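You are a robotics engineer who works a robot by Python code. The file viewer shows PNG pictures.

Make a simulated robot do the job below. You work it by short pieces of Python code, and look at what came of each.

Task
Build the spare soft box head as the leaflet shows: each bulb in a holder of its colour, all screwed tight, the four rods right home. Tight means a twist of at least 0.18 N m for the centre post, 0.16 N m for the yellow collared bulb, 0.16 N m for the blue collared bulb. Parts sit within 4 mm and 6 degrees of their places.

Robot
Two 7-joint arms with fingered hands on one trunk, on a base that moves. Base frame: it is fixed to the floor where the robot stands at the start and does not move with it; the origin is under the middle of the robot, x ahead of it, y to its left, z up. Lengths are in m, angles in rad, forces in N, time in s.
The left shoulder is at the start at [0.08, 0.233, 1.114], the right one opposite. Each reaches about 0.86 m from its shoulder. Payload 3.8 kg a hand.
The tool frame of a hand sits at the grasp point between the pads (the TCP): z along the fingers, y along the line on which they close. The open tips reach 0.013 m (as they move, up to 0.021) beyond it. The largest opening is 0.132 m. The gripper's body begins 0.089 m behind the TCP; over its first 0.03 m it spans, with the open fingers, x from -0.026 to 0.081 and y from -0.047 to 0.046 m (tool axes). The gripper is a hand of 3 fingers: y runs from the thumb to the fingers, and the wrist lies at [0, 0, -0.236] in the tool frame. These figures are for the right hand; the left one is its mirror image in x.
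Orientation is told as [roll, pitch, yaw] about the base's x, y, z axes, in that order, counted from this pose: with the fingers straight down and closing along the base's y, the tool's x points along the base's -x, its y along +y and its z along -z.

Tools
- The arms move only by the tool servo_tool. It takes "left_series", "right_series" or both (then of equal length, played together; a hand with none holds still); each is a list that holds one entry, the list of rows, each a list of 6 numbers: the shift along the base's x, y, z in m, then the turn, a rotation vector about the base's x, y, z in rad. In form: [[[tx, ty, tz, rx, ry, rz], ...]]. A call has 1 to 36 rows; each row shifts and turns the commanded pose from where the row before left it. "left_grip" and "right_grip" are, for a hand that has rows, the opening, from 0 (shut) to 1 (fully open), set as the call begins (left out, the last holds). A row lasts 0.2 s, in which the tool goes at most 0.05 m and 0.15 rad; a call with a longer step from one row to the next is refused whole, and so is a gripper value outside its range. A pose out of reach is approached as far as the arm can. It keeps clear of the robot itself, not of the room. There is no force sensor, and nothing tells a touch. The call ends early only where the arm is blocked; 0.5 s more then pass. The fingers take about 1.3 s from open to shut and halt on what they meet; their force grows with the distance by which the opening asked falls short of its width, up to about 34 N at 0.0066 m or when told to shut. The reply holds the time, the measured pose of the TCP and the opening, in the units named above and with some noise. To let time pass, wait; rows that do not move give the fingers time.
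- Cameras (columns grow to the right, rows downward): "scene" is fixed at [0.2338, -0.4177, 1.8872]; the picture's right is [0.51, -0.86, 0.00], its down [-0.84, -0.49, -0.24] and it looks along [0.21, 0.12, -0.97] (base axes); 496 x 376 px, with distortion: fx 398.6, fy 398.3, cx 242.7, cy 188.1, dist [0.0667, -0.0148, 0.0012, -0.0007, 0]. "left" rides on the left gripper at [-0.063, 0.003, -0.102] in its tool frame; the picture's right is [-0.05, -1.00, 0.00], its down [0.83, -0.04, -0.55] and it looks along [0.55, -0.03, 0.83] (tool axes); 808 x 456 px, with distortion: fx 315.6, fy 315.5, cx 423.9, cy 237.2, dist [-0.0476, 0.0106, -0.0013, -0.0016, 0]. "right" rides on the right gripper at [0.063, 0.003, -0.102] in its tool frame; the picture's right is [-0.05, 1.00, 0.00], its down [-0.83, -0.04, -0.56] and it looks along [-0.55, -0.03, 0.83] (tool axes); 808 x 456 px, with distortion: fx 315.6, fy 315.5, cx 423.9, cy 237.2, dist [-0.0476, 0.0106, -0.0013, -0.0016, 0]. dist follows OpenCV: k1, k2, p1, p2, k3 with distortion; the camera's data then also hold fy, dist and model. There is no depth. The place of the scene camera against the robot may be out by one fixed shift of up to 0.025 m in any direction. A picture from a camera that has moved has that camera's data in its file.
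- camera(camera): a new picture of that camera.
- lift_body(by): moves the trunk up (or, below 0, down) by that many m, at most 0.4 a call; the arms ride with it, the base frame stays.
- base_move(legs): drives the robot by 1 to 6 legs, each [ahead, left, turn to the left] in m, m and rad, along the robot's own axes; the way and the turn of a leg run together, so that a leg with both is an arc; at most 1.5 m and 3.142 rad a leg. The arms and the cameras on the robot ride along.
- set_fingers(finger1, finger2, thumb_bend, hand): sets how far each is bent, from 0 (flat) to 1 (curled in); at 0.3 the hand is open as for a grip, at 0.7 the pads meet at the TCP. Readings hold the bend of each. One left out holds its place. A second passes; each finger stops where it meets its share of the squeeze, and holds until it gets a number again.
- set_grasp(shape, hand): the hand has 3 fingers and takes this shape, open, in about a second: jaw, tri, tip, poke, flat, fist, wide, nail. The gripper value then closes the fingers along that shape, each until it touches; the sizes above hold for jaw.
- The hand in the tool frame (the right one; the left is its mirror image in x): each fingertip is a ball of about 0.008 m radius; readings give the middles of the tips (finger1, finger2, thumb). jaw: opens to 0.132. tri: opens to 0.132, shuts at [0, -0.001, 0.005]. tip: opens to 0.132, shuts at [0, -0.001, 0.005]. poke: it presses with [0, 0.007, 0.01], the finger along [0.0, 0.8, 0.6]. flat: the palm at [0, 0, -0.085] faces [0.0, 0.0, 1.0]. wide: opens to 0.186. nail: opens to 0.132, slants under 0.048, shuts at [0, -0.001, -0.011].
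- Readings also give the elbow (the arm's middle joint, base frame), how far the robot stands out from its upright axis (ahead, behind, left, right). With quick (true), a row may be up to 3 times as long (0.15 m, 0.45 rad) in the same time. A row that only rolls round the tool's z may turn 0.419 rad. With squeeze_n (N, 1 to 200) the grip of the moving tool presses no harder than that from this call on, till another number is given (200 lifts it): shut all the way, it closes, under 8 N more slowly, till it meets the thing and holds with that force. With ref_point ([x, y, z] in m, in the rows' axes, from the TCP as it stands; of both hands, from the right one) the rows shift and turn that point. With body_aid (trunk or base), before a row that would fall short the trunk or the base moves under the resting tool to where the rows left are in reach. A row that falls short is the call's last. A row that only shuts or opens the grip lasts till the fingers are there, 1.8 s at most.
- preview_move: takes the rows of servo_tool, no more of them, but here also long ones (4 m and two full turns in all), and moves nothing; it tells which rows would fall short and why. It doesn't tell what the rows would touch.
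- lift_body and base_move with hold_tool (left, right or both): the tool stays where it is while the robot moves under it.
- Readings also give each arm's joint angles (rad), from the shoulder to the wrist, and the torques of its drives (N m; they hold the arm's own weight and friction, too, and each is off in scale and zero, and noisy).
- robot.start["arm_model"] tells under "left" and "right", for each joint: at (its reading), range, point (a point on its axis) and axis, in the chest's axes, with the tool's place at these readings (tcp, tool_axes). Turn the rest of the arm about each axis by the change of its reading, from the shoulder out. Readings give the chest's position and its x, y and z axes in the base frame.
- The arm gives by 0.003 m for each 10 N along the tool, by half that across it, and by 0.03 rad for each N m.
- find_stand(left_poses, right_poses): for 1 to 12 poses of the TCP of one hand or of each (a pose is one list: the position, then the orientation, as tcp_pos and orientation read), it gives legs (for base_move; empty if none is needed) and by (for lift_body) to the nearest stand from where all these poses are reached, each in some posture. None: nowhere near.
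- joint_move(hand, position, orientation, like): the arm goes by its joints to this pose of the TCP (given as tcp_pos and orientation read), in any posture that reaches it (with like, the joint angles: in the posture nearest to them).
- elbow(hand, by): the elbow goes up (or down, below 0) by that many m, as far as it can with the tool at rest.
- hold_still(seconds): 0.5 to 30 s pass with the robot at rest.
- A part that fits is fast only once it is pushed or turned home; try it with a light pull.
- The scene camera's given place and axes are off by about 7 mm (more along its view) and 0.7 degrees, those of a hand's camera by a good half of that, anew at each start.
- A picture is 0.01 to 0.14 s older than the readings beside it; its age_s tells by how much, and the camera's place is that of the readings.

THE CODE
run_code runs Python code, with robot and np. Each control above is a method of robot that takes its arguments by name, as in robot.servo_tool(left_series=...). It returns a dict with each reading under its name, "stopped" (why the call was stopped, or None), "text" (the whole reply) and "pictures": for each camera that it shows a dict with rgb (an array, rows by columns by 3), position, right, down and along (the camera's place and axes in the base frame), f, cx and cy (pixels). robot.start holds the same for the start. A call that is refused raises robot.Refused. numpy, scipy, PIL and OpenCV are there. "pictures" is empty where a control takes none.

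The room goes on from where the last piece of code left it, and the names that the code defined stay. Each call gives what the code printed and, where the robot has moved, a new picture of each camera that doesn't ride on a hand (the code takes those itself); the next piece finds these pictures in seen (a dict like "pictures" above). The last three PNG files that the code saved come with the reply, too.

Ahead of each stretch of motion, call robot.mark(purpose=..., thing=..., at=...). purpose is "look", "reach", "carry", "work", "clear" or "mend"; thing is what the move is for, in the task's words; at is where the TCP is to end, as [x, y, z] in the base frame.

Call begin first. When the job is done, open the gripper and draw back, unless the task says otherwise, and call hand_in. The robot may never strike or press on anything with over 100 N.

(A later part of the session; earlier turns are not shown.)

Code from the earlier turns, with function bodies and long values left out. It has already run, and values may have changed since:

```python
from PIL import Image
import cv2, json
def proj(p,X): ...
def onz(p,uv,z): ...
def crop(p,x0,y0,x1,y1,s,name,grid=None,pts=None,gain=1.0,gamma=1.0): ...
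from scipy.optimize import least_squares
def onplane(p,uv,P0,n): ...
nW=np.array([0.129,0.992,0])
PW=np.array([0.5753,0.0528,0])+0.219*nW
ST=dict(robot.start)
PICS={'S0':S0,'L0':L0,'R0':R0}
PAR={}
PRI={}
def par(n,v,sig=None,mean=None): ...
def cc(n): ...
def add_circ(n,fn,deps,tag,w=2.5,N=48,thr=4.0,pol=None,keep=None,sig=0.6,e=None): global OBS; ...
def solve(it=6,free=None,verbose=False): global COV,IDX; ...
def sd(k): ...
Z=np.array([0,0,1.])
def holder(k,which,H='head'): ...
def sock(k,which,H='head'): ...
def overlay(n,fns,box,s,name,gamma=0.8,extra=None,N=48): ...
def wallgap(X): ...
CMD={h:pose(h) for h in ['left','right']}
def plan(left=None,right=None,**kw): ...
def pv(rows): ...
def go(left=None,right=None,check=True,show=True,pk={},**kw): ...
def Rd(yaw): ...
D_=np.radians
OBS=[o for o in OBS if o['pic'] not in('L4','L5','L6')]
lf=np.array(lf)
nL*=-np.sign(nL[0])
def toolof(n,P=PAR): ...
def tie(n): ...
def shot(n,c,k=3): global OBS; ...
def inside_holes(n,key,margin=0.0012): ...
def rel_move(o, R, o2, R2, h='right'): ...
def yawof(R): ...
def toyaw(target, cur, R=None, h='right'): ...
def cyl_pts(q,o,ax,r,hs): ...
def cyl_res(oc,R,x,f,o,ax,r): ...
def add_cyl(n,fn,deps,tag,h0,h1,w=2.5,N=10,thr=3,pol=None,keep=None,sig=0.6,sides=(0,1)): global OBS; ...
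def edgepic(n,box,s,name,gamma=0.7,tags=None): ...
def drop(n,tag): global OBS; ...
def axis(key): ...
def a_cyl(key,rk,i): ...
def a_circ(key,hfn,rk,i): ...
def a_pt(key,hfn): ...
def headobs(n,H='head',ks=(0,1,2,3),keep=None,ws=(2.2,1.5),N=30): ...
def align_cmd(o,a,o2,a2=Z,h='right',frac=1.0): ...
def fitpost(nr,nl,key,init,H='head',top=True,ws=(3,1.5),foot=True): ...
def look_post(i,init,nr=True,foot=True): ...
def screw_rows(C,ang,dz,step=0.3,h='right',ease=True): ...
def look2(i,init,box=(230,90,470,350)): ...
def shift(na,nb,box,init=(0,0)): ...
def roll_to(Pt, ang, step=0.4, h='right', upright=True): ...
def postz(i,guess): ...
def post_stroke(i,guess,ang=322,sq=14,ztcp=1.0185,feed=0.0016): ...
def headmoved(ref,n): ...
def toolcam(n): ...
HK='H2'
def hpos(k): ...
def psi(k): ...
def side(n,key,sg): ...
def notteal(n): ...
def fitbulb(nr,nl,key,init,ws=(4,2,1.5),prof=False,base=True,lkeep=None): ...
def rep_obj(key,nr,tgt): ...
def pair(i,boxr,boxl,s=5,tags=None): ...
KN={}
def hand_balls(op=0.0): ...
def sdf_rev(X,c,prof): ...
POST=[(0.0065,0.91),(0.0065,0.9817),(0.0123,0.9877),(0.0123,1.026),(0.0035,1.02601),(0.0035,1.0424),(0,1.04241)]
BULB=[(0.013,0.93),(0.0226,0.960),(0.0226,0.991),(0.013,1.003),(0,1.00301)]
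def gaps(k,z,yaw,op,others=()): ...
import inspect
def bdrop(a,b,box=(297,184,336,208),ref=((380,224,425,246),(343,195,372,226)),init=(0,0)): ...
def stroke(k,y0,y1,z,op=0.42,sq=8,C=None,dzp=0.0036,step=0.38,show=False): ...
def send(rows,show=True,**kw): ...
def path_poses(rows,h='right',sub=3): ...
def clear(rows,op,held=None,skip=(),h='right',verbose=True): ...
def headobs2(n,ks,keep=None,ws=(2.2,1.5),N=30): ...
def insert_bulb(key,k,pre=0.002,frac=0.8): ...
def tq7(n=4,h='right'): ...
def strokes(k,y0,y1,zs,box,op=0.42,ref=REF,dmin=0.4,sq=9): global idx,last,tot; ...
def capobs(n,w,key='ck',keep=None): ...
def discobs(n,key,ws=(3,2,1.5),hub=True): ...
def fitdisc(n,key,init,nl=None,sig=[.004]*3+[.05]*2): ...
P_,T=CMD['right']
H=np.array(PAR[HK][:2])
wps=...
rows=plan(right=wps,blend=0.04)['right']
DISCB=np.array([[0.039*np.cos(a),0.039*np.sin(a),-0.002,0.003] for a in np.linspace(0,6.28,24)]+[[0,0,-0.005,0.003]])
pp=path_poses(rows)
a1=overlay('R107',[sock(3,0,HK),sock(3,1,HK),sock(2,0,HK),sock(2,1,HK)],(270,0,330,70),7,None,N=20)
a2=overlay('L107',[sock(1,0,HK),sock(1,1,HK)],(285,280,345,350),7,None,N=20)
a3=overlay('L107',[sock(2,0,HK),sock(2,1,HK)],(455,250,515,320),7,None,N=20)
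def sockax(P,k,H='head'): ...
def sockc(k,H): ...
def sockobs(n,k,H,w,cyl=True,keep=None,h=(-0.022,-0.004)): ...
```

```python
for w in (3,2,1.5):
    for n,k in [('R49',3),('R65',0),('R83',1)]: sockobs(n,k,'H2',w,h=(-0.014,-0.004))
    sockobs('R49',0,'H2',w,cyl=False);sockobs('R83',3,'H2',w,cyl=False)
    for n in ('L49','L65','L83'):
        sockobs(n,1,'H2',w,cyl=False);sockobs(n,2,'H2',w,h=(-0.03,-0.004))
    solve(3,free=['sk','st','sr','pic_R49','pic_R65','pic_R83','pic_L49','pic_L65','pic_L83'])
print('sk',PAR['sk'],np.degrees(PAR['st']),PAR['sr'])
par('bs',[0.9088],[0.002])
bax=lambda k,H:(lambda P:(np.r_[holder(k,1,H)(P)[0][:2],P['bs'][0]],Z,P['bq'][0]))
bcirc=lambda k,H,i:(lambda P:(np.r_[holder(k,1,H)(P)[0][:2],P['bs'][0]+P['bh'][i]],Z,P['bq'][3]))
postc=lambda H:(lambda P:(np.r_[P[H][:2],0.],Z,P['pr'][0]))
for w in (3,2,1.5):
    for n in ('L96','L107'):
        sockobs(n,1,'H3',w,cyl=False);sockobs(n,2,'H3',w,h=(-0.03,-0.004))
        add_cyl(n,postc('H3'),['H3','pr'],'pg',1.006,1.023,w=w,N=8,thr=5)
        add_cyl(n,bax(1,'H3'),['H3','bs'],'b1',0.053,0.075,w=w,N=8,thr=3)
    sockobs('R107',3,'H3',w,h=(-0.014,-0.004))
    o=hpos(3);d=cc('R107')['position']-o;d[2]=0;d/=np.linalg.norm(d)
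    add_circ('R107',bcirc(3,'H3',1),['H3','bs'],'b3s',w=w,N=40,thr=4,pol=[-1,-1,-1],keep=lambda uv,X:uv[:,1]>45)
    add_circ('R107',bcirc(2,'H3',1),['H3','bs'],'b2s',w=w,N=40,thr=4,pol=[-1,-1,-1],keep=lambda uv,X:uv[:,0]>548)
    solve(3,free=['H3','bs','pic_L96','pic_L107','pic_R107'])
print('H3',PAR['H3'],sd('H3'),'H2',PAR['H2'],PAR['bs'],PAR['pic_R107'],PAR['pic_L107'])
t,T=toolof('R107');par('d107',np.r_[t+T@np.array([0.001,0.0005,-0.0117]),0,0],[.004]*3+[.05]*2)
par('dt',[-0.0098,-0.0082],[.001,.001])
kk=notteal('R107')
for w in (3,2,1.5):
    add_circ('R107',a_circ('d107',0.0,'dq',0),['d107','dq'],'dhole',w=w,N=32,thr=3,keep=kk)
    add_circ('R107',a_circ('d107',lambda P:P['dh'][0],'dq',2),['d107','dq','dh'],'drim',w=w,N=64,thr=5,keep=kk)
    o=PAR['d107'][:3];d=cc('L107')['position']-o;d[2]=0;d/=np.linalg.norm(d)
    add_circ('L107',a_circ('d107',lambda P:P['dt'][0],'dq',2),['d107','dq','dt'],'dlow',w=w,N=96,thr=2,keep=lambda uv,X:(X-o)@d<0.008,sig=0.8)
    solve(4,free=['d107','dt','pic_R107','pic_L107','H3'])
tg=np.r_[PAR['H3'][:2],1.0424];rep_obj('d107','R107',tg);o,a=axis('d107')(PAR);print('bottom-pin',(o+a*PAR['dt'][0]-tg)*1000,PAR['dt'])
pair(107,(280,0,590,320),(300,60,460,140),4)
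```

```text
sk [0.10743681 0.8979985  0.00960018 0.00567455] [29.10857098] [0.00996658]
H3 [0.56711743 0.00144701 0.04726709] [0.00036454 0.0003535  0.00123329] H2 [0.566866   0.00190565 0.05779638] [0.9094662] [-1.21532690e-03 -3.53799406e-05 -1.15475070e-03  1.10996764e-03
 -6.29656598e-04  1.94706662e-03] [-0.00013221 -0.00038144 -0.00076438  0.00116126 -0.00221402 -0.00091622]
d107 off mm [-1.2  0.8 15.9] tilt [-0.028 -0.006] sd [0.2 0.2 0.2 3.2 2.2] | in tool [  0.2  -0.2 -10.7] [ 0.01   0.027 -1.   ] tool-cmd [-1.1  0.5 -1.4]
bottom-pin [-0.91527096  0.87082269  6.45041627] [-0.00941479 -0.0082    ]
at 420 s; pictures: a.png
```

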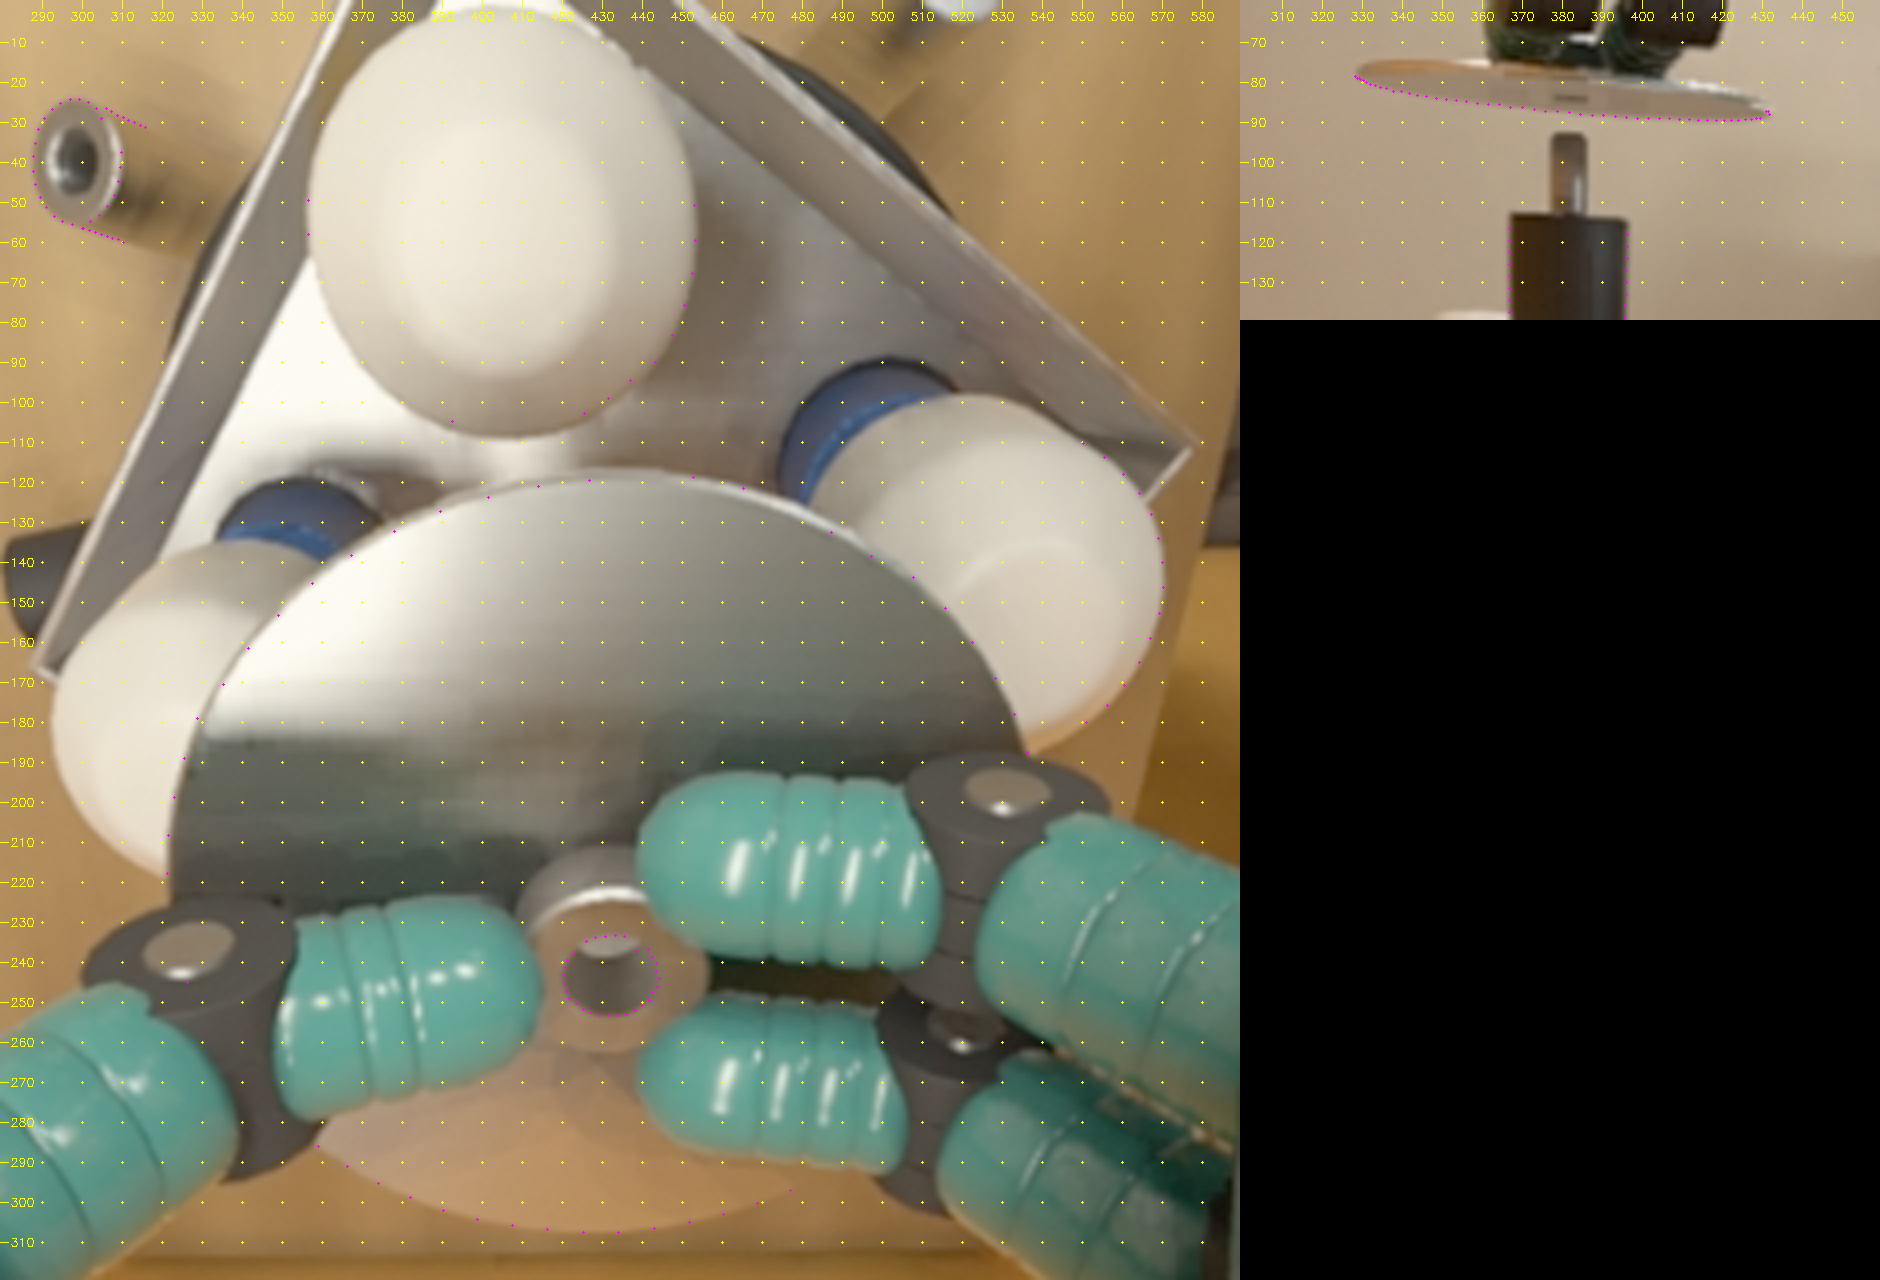

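```python
HK='H3'
o,a=axis('d107')(PAR);ob=o+a*PAR['dt'][0]
tg=np.r_[PAR['H3'][:2]+np.array([0,0.0003]),1.0424]
P1,T1=align_cmd(ob,a,tg+Z*0.002,frac=0.9)
r=go(right=[(P1,T1,0.004),(P1-Z*0.006,None,0.003)],pk=dict(blend=0.001),check=False)
shot('R108','right');shot('L108','left');idx=109
a1=crop(PICS['L108'],310,40,450,130,6,None,grid=10,gamma=0.7);a2=crop(PICS['R108'],365,195,505,285,6,None,grid=10,gamma=0.8)
Image.fromarray(np.vstack([a1,a2])).save('a.png')
```

```text
t421.2 right n=5 [0.5673 0.0016 1.0383] [0.022, 0.006, 1.48] err mm [-0.5  0.3 -0.2] mrad [ 1. -3. -4.] w 0.0078 elb [0.5169, -0.2818, 1.2247] 
   q [2.251, 0.906, -1.412, 1.368, -1.213, 1.707, 1.562] tq [16.68, 3.08, 6.96, -1.09, -0.01, -0.07, -0.01] chest [0.0626, -0.1539, 1.0988]
at 421 s; pictures: scene, a.png
```

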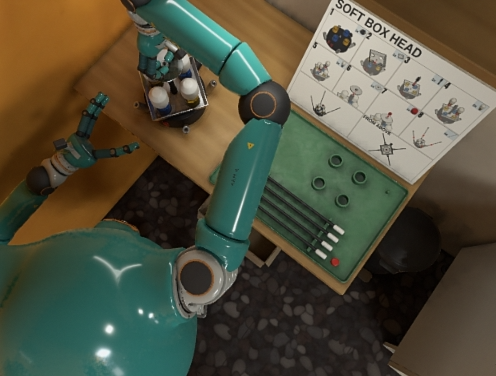

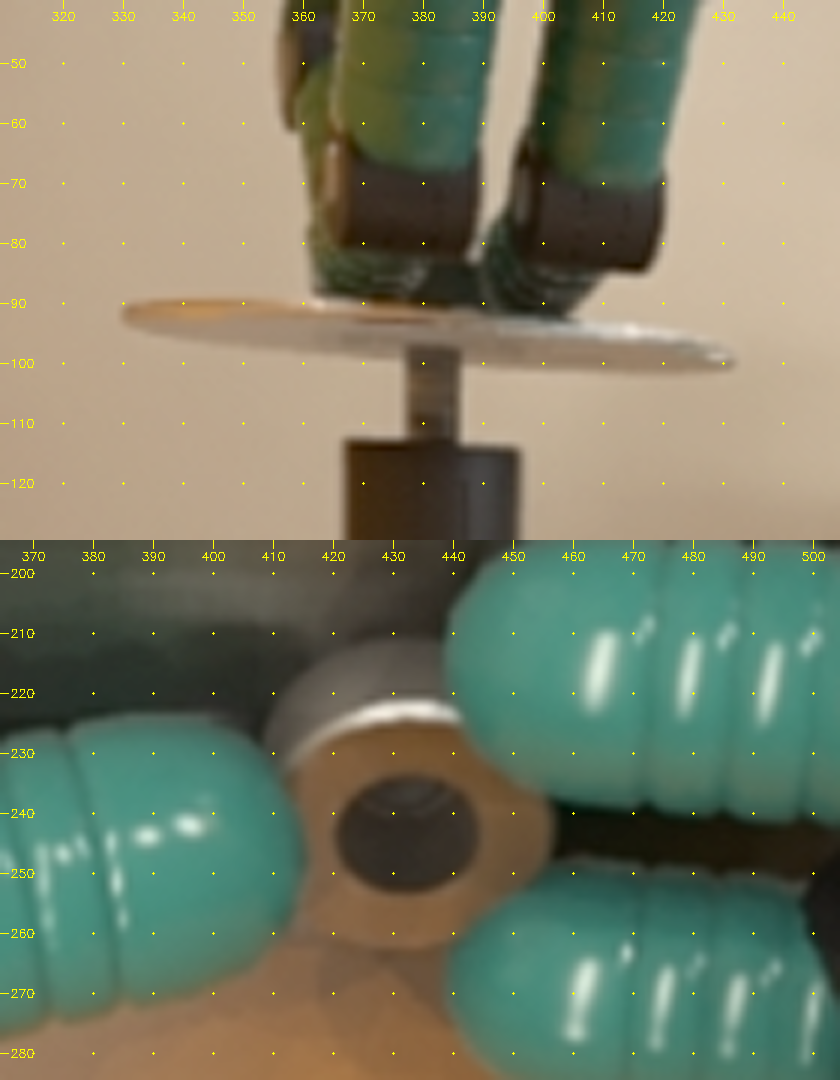

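```python
r=go(right=[(CMD['right'][0]-Z*0.013,None,0.005)],check=False)
shot('R109','right');shot('L109','left');idx=110
a1=crop(PICS['L109'],310,50,450,140,6,None,grid=10,gamma=0.7);a2=crop(PICS['R109'],365,195,505,285,6,None,grid=10,gamma=0.8)
Image.fromarray(np.vstack([a1,a2])).save('a.png')
```

```text
t422.3 right n=4 [5.6750e-01 1.0000e-03 1.0274e+00] [0.022, 0.004, 1.477] err mm [-0.3 -0.3  1.9] mrad [ 3. -3. -7.] w 0.0079 elb [0.5174, -0.2877, 1.2204] 
   q [2.232, 0.909, -1.415, 1.388, -1.223, 1.684, 1.569] tq [15.97, 2.86, 6.48, -0.98, -0.09, -0.12, 0.05] chest [0.0625, -0.1539, 1.0988]
at 422 s; pictures: scene, a.png
```

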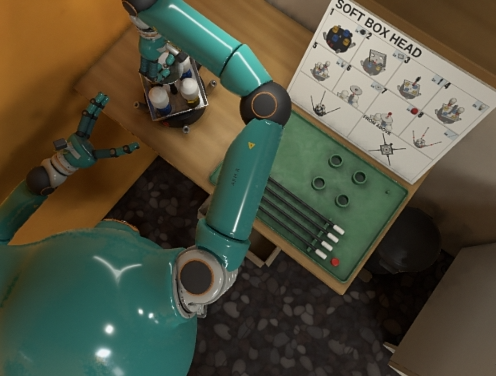

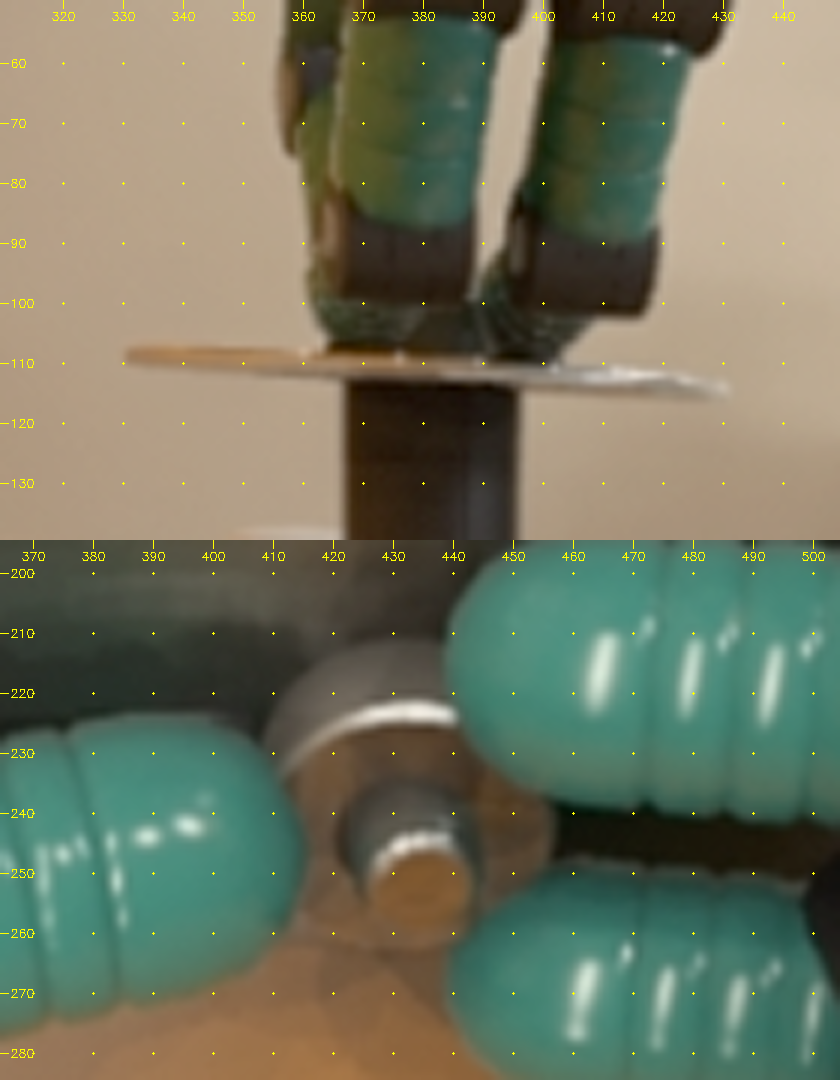

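```python
p0=lf[0];u=(lf[1]-lf[0]);u[2]=0;u/=np.linalg.norm(u);u=u-nL*(u@nL);u/=np.linalg.norm(u);v=np.cross(nL,u);v*=np.sign(v[2])
def leafview(n,u0,u1,v0,v1,res=0.0004):
    q=cc(n);U,V=np.meshgrid(np.arange(u0,u1,res),np.arange(v1,v0,-res));X=p0+U[...,None]*u+V[...,None]*v
    uv=proj(q,X.reshape(-1,3)).reshape(*U.shape,2).astype(np.float32)
    return cv2.remap(PICS[n]['rgb'],uv[...,0],uv[...,1],cv2.INTER_CUBIC)
X7=p0+0.26*u+0.16*v
L=[]
for n in PICS:
    if PICS[n]['cam']=='scene': continue
    q=cc(n);z=(X7-q['position'])@q['along']
    if z<0.05: continue
    uv=proj(q,X7[None])[0];d=X7-q['position']
    ang=np.arccos(z/np.linalg.norm(d))
    if 10<uv[0]<798 and 10<uv[1]<446 and ang<1.0: L.append((round(np.linalg.norm(d)*np.cos(ang)**1.5/np.sqrt(abs(d@nL)/np.linalg.norm(d)),3),n,uv.round()))
L.sort(key=lambda x:x[0]);print(L[:8])
Image.fromarray(np.vstack([leafview(x[1],0,0.44,0.08,0.26) for x in L[:3]])).save('a.png')
```

```text
[(np.float64(0.193), 'R5', array([115., 431.])), (np.float64(0.215), 'R6', array([207., 442.])), (np.float64(0.256), 'R2', array([218., 415.])), (np.float64(0.355), 'R1', array([188., 311.])), (np.float64(0.507), 'R0', array([343., 422.])), (np.float64(0.553), 'L6', array([523.,  45.])), (np.float64(0.796), 'L41', array([577., 143.])), (np.float64(0.796), 'L43', array([577., 143.]))]
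at 422 s; pictures: a.png
```

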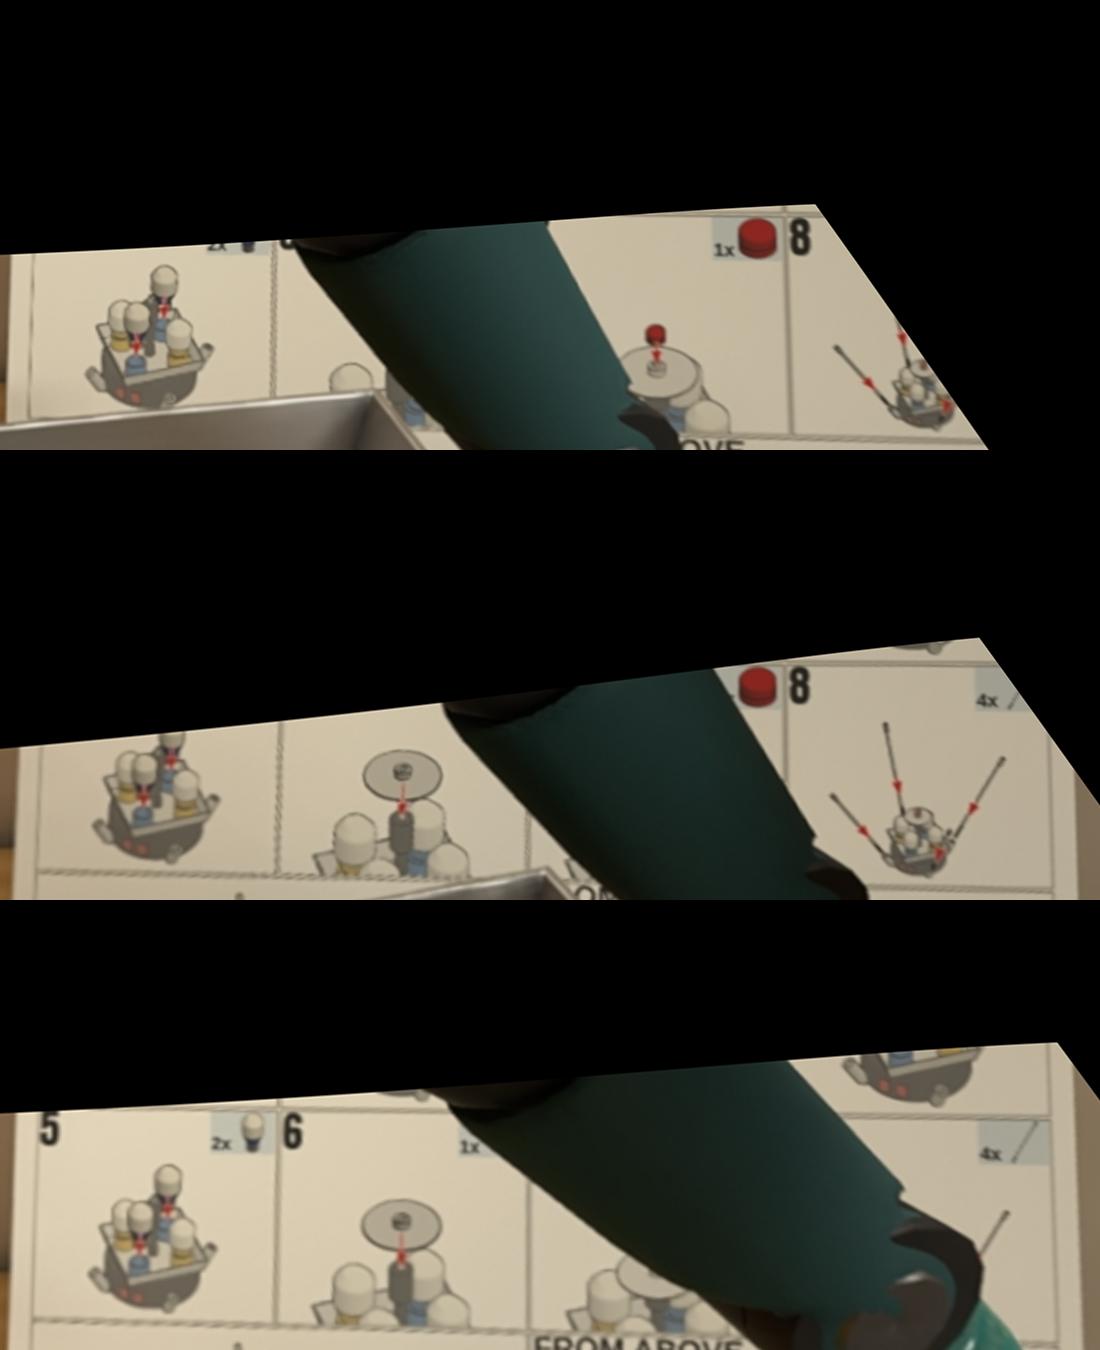

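```python
def topview(n,z,x0,x1,y0,y1,res=0.0005):
    q=cc(n);Y,X=np.meshgrid(np.arange(y1,y0,-res),np.arange(x1,x0,-res));P3=np.stack([X,Y,np.full_like(X,z)],-1).reshape(-1,3)
    uv=proj(q,P3).reshape(*X.shape,2).astype(np.float32);d=P3-q['position'];bad=((d@q['along'])/np.linalg.norm(d,axis=1)<0.45).reshape(X.shape);uv[bad]=-100
    im=np.ascontiguousarray(cv2.remap(PICS[n]['rgb'],uv[...,0],uv[...,1],cv2.INTER_CUBIC));im=(255*(im/255.)**0.7).astype(np.uint8)
    for x in np.arange(np.ceil(x0/0.05)*0.05,x1,0.05):
        cv2.putText(im,f'{x:.2f}',(2,int((x1-x)/res)+4),0,0.4,(255,255,0),1)
        for y in np.arange(np.ceil(y0/0.05)*0.05,y1,0.05):
            cv2.circle(im,(int((y1-y)/res),int((x1-x)/res)),2,(255,255,0),-1);cv2.putText(im,f'{y:.2f}',(int((y1-y)/res)-15,12),0,0.4,(255,255,0),1)
    cv2.putText(im,n,(60,40),0,0.8,(255,0,255),2);return im
for k in 'ABCD': print(k,PAR['rodtip'+k],PAR['rodf'+k],PAR['rodend'+k])
print(PW,nW,[round(wallgap(X),3) for X in ([0.567,0.0,1],[0.404,0.044,1],[0.0366,-0.1677,1],ST['left_elbow'])],ST['left_elbow'],ST['left_joint angles'])
Image.fromarray(np.vstack([topview(n,0.871,0.33,0.55,-0.65,-0.18) for n in ('R63','R81','R49')])).save('a.png')
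```

```text
A [ 0.43132841 -0.23787728  0.87079334] [ 0.42520153 -0.28736209  0.87091367] [ 0.39015648 -0.55520508  0.87077818]
B [ 0.45714912 -0.24118132  0.87079045] [ 0.45095916 -0.29063678  0.87092497] [ 0.41626116 -0.55870096  0.87076305]
C [ 0.48261772 -0.24462336  0.8707925 ] [ 0.47675212 -0.29401885  0.87090997] [ 0.44251493 -0.56197367  0.87076198]
D [ 0.50854998 -0.24822018  0.8707722 ] [ 0.50258084 -0.29797739  0.87089703] [ 0.46729903 -0.56492669  0.87075756]
[0.603551 0.270048 0.      ] [0.129 0.992 0.   ] [np.float64(0.269), np.float64(0.247), np.float64(0.504), np.float64(0.121)] [-0.0612, 0.2315, 0.8135] [0.436, 0.588, -0.405, 2.388, -2.423, 0.253, -1.686]
at 422 s; pictures: a.png
```

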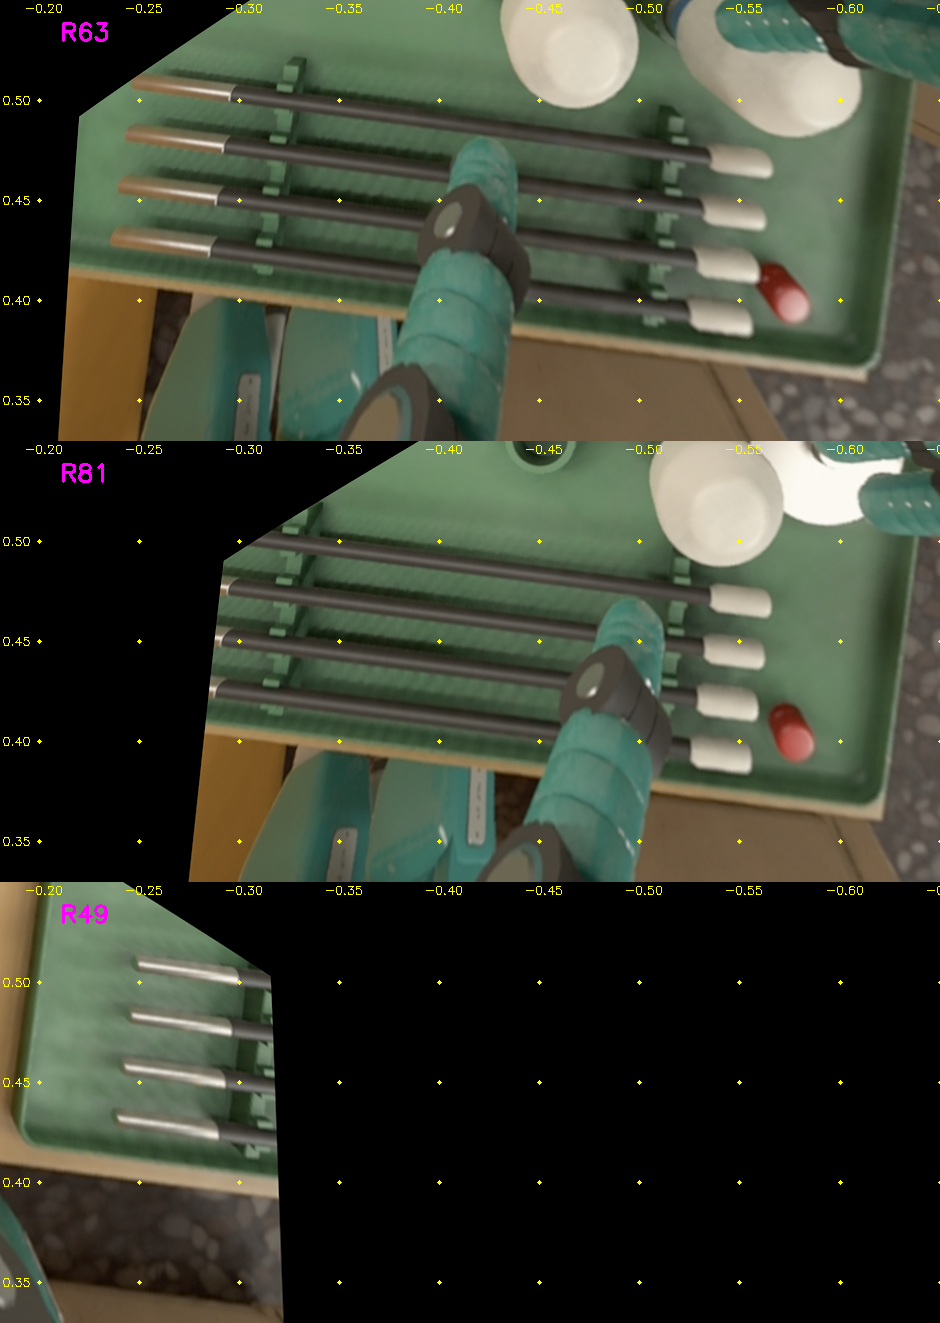

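```python
for n in ('R96','R101','R106','R81','R82','R63','R64','R47','R48','R12','R11','R10'):
    if n in PICS: print(n,proj(cc(n),PAR['ck'][None,:3]).round(0),cc(n)['position'].round(3))
ims=[]
for n in ('R82','R96','R106','R48'):
    c=proj(cc(n),PAR['ck'][None,:3])[0];x0=int(np.clip(c[0]-60,0,808-120));y0=int(np.clip(c[1]-55,0,456-110))
    ims.append(crop(PICS[n],x0,y0,x0+120,y0+110,5,None,grid=10,gamma=0.6))
Image.fromarray(np.vstack([np.hstack(ims[:2]),np.hstack(ims[2:])])).save('a.png')
```

```text
R96 [[649. 295.]] [ 0.563 -0.664  1.004]
R101 [[668. 306.]] [ 0.567 -0.662  0.993]
R106 [[693. 334.]] [ 0.569 -0.662  0.974]
R81 [[393. 311.]] [ 0.594 -0.488  1.071]
R82 [[390. 346.]] [ 0.597 -0.488  1.036]
R63 [[443. 347.]] [ 0.606 -0.411  1.07 ]
R64 [[446. 378.]] [ 0.605 -0.41   1.036]
R47 [[679. 262.]] [ 0.659 -0.585  1.07 ]
R48 [[710. 291.]] [ 0.659 -0.586  1.035]
R12 [[338. 312.]] [ 0.686 -0.593  1.124]
R11 [[ 962. 2211.]] [ 0.539 -0.009  1.032]
R10 [[ 950. 2177.]] [ 0.54  -0.009  1.031]
at 422 s; pictures: a.png
```

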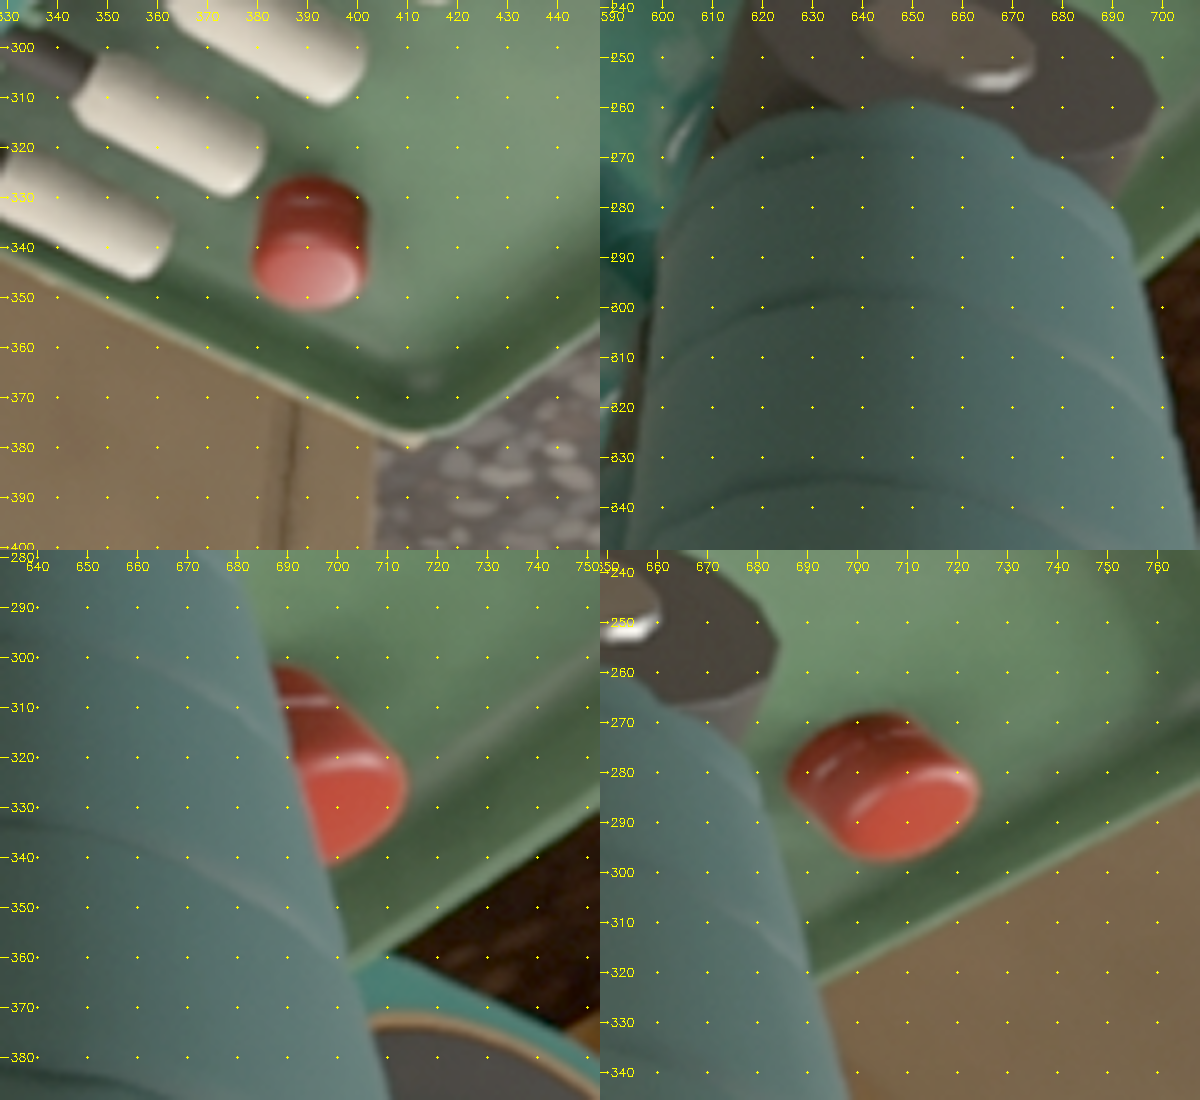

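```python
uT=(PAR['rodendA']+PAR['rodendD']-PAR['rodtipA']-PAR['rodtipD']);uT[2]=0;uT/=np.linalg.norm(uT);wT=np.cross(Z,uT);print(uT,wT,np.degrees(np.arctan2(uT[1],uT[0])))
def line_fit(obs,along,across,x0):
    # horizontal line along 'along'; unknown offset along 'across' and height
    def f(p):
        r=[]
        for n,uv in obs:
            q=cc(n);X=onz(q,np.array(uv,float)[None],p[1]).reshape(-1,3)[0];r.append((X@across-p[0])*1000)
        return r
    s=least_squares(f,x0);print(s.x,np.round(s.fun,1));return s.x
ims=[]
for n,box in (('R96',(440,20,640,190)),('R48',(560,0,760,170)),('R81',(480,150,700,350)),('R49',(600,60,800,230))):
    im=crop(PICS[n],box[0],box[1],box[0]+200,box[1]+170,3.5,None,grid=10,gamma=0.6);ims.append(im)
Image.fromarray(np.vstack([np.hstack(ims[:2]),np.hstack(ims[2:])])).save('a.png')
near=line_fit([('R82',(330,343.5)),('R82',(370,360)),('R82',(400,373.5)),('R48',(700,318.5)),('R48',(740,298)),('R48',(765,286)),('R106',(715,355)),('R106',(745,335))],uT,wT,[0.44,0.863])
par('cq',[0.0085,0.0095],[.002,.002]);par('chh',[-0.0125,-0.0015],[.003,.001]);PAR['ck'][:3]=[0.3942,-0.5803,0.8665]
def capobs(n,w,key='ck',keep=None):
    o,a=axis(key)(PAR);d=cc(n)['position']-o;d[2]=0;d/=np.linalg.norm(d);kk=keep or (lambda uv,X:np.ones(len(uv),bool));pol=[-1,1,0]
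    add_circ(n,a_circ(key,0.0,'cq',0),[key,'cq'],'ctop',w=w,N=32,thr=3,pol=pol,keep=lambda uv,X:kk(uv,X)&((X-o)@d<-0.005))
    add_circ(n,a_circ(key,lambda P:P['chh'][0],'cq',1),[key,'cq','chh'],'cbot',w=w,N=32,thr=2,pol=pol,keep=lambda uv,X:kk(uv,X)&((X-o)@d>0.002))
    add_cyl(n,a_cyl(key,'cq',1),[key,'cq'],'cside',-0.011,-0.003,w=w,N=5,thr=3,pol=pol,keep=kk)
for w in (5,3,2,1.5):
    for n in ('R63','R64','R81','R82','R47','R48'): capobs(n,w)
    capobs('R106',w,keep=lambda uv,X:uv[:,0]>686+(uv[:,1]-300)*0.27+3)
    solve(4,free=['ck','cq','chh'])
print(PAR['ck'],sd('ck'),PAR['cq'],PAR['chh'])
print('cap u,w',PAR['ck'][:3]@uT,PAR['ck'][:3]@wT,'rodA end',PAR['rodendA']@uT,PAR['rodendA']@wT)
```

```text
[-0.12891279 -0.99165593  0.        ] [ 0.99165593 -0.12891279  0.        ] -97.40677100188742
[0.44043764 0.86882789] [-2.2  0.3  0.8  1.6  1.2  0.1 -0.8 -1. ]
[ 3.93628939e-01 -5.80015270e-01  8.67172256e-01  2.30934897e-05
 -5.59363613e-06] [2.01621316e-04 9.44902928e-05 7.67445159e-04 9.99641629e-04
 9.99037207e-04] [0.00784787 0.00949454] [-0.01392722 -0.0015    ]
cap u,w 0.5244317805239633 0.4651158587847655 rodA end 0.50027625272767 0.4584740277915049
at 422 s; pictures: a.png
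```

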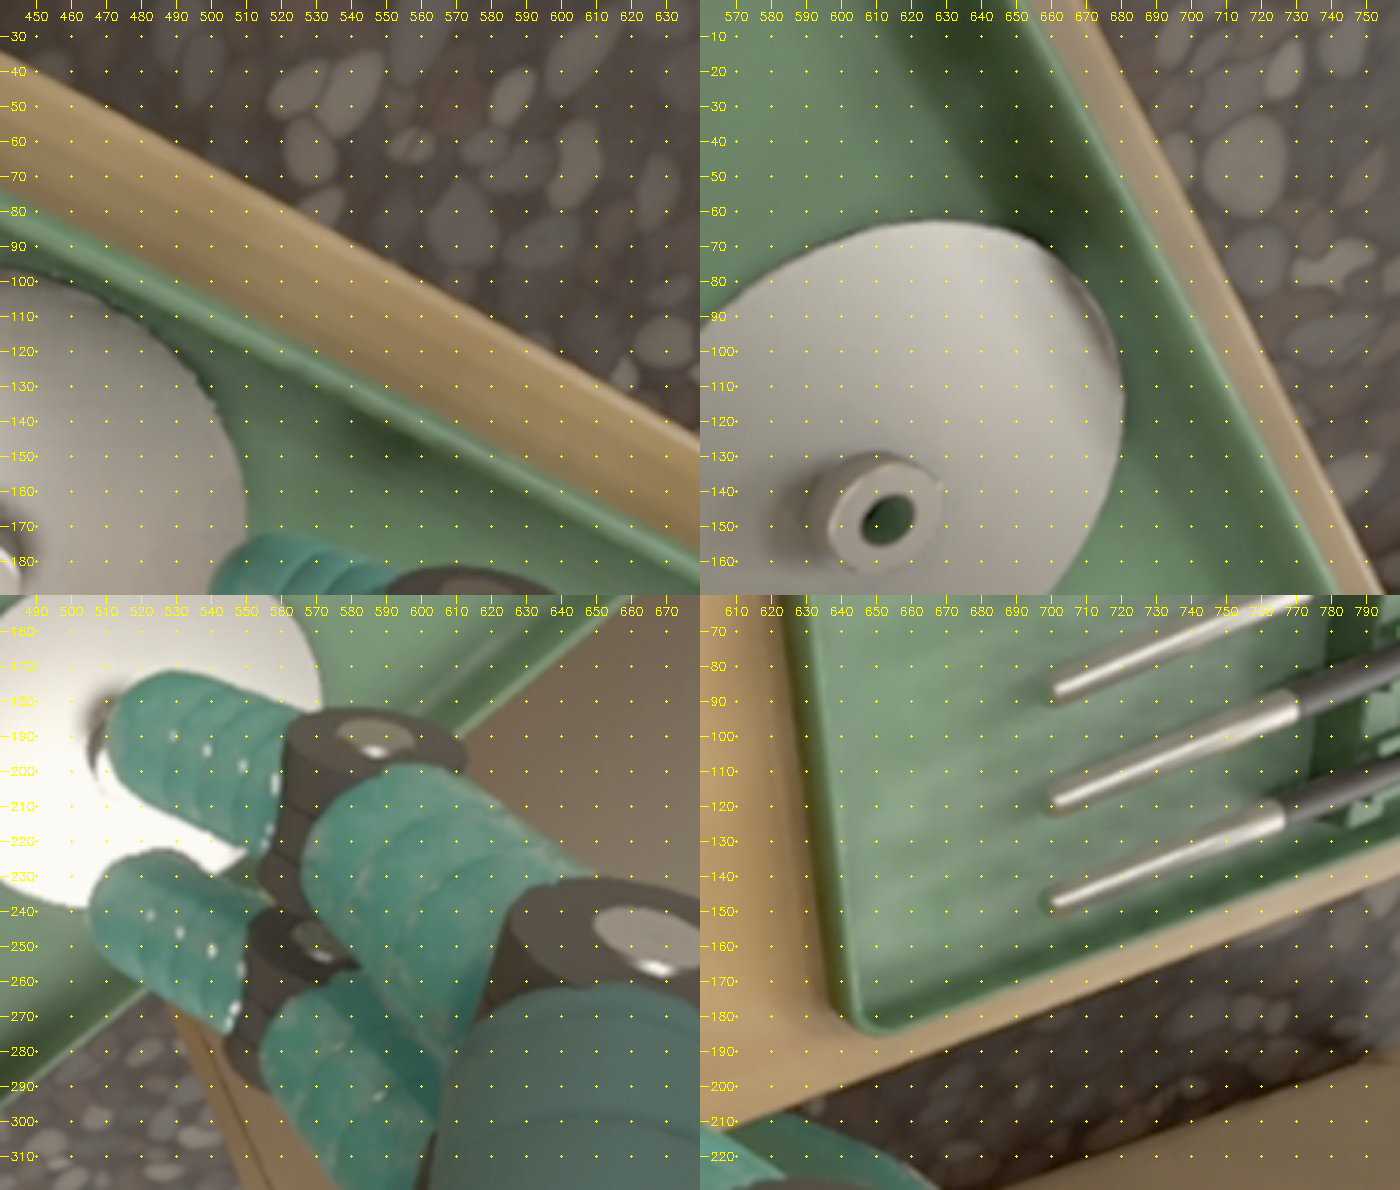

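```python
right=line_fit([('R96',(460,85)),('R96',(550,132)),('R96',(630,174)),('R48',(672,40)),('R48',(706,100)),('R48',(740,163)),('R81',(640,165)),('R81',(615,186)),('R82',(430,371)),('R82',(446,358))],wT,uT,[0.56,0.865])
def ontoolx(n,uv,x):
    q=toolcam(n);X=onplane(q,np.array(uv,float)[None],np.array([x,0,0]),np.array([1.,0,0]));return np.array(X).ravel().round(4)
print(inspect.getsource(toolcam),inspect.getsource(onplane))
Image.fromarray(np.vstack([crop(PICS[n],230,150,680,330,2.6,None,grid=10,gamma=0.7) for n in ('R64','R100','R97')])).save('a.png')
```

```text
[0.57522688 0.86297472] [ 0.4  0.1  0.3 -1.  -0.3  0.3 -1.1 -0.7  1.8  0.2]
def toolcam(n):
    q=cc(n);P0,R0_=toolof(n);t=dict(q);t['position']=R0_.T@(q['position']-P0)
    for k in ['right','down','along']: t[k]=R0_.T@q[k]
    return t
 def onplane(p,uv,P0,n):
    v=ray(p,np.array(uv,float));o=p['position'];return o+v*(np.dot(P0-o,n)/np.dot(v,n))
at 422 s; pictures: a.png
```

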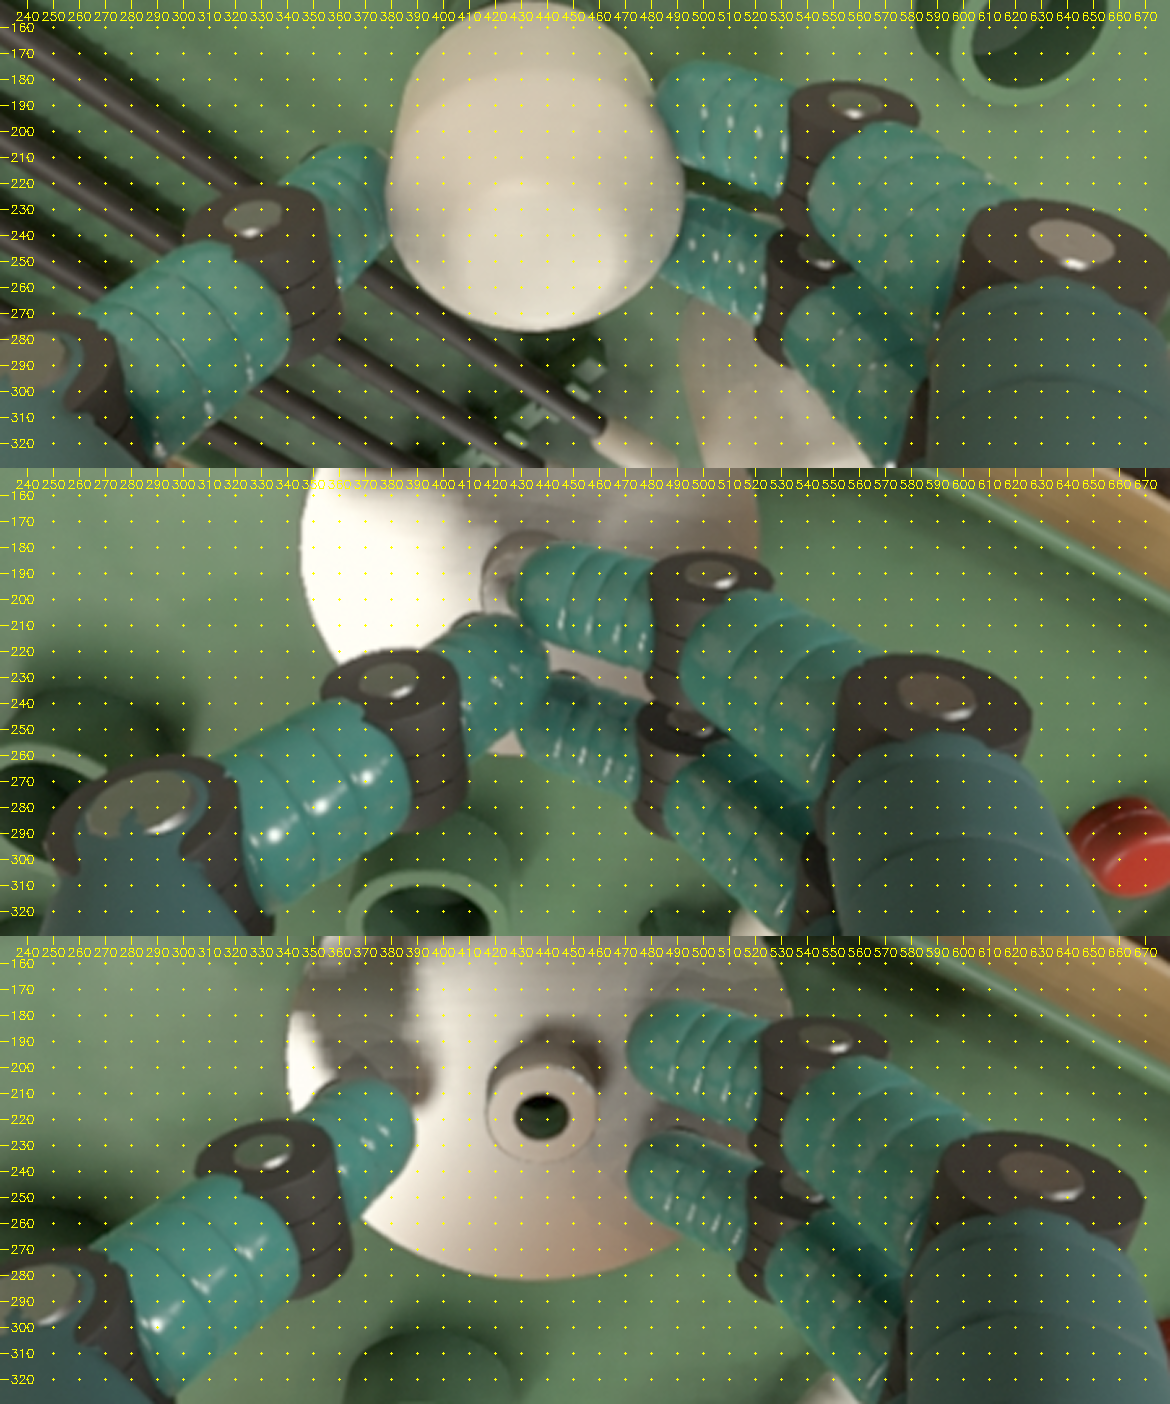

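```python
def ontoolx(n,uv,x): return onplane(toolcam(n),uv,np.array([x,0,0]),np.array([1.,0,0])).round(4)
for n,pp_ in (('R64',[(558,189),(642,242),(327,233)]),('R100',[(503,190),(590,236),(379,231),(284,279)]),('R97',[(547,189),(630,243),(330,233)])):
    print(n,[ontoolx(n,uv,x)[1:].tolist() for uv,x in zip(pp_,(0.0205,0.022,0.0095,0.011))])
print(KN)
```

```text
R64 [[0.0414, -0.0118], [0.0494, -0.045], [-0.0358, -0.0152]]
R100 [[0.0237, -0.0108], [0.0385, -0.0416], [-0.0179, -0.0153], [-0.0409, -0.0402]]
R97 [[0.0379, -0.0114], [0.0465, -0.0452], [-0.0347, -0.0152]]
{'fd': array([ 0.04063736, -0.01275853]), 'fm': array([ 0.04864918, -0.04554905]), 'td': array([-0.03543129, -0.01595887]), 'tm': array([-0.05263939, -0.04449736])}
at 422 s; pictures: none, as the robot has not moved
```

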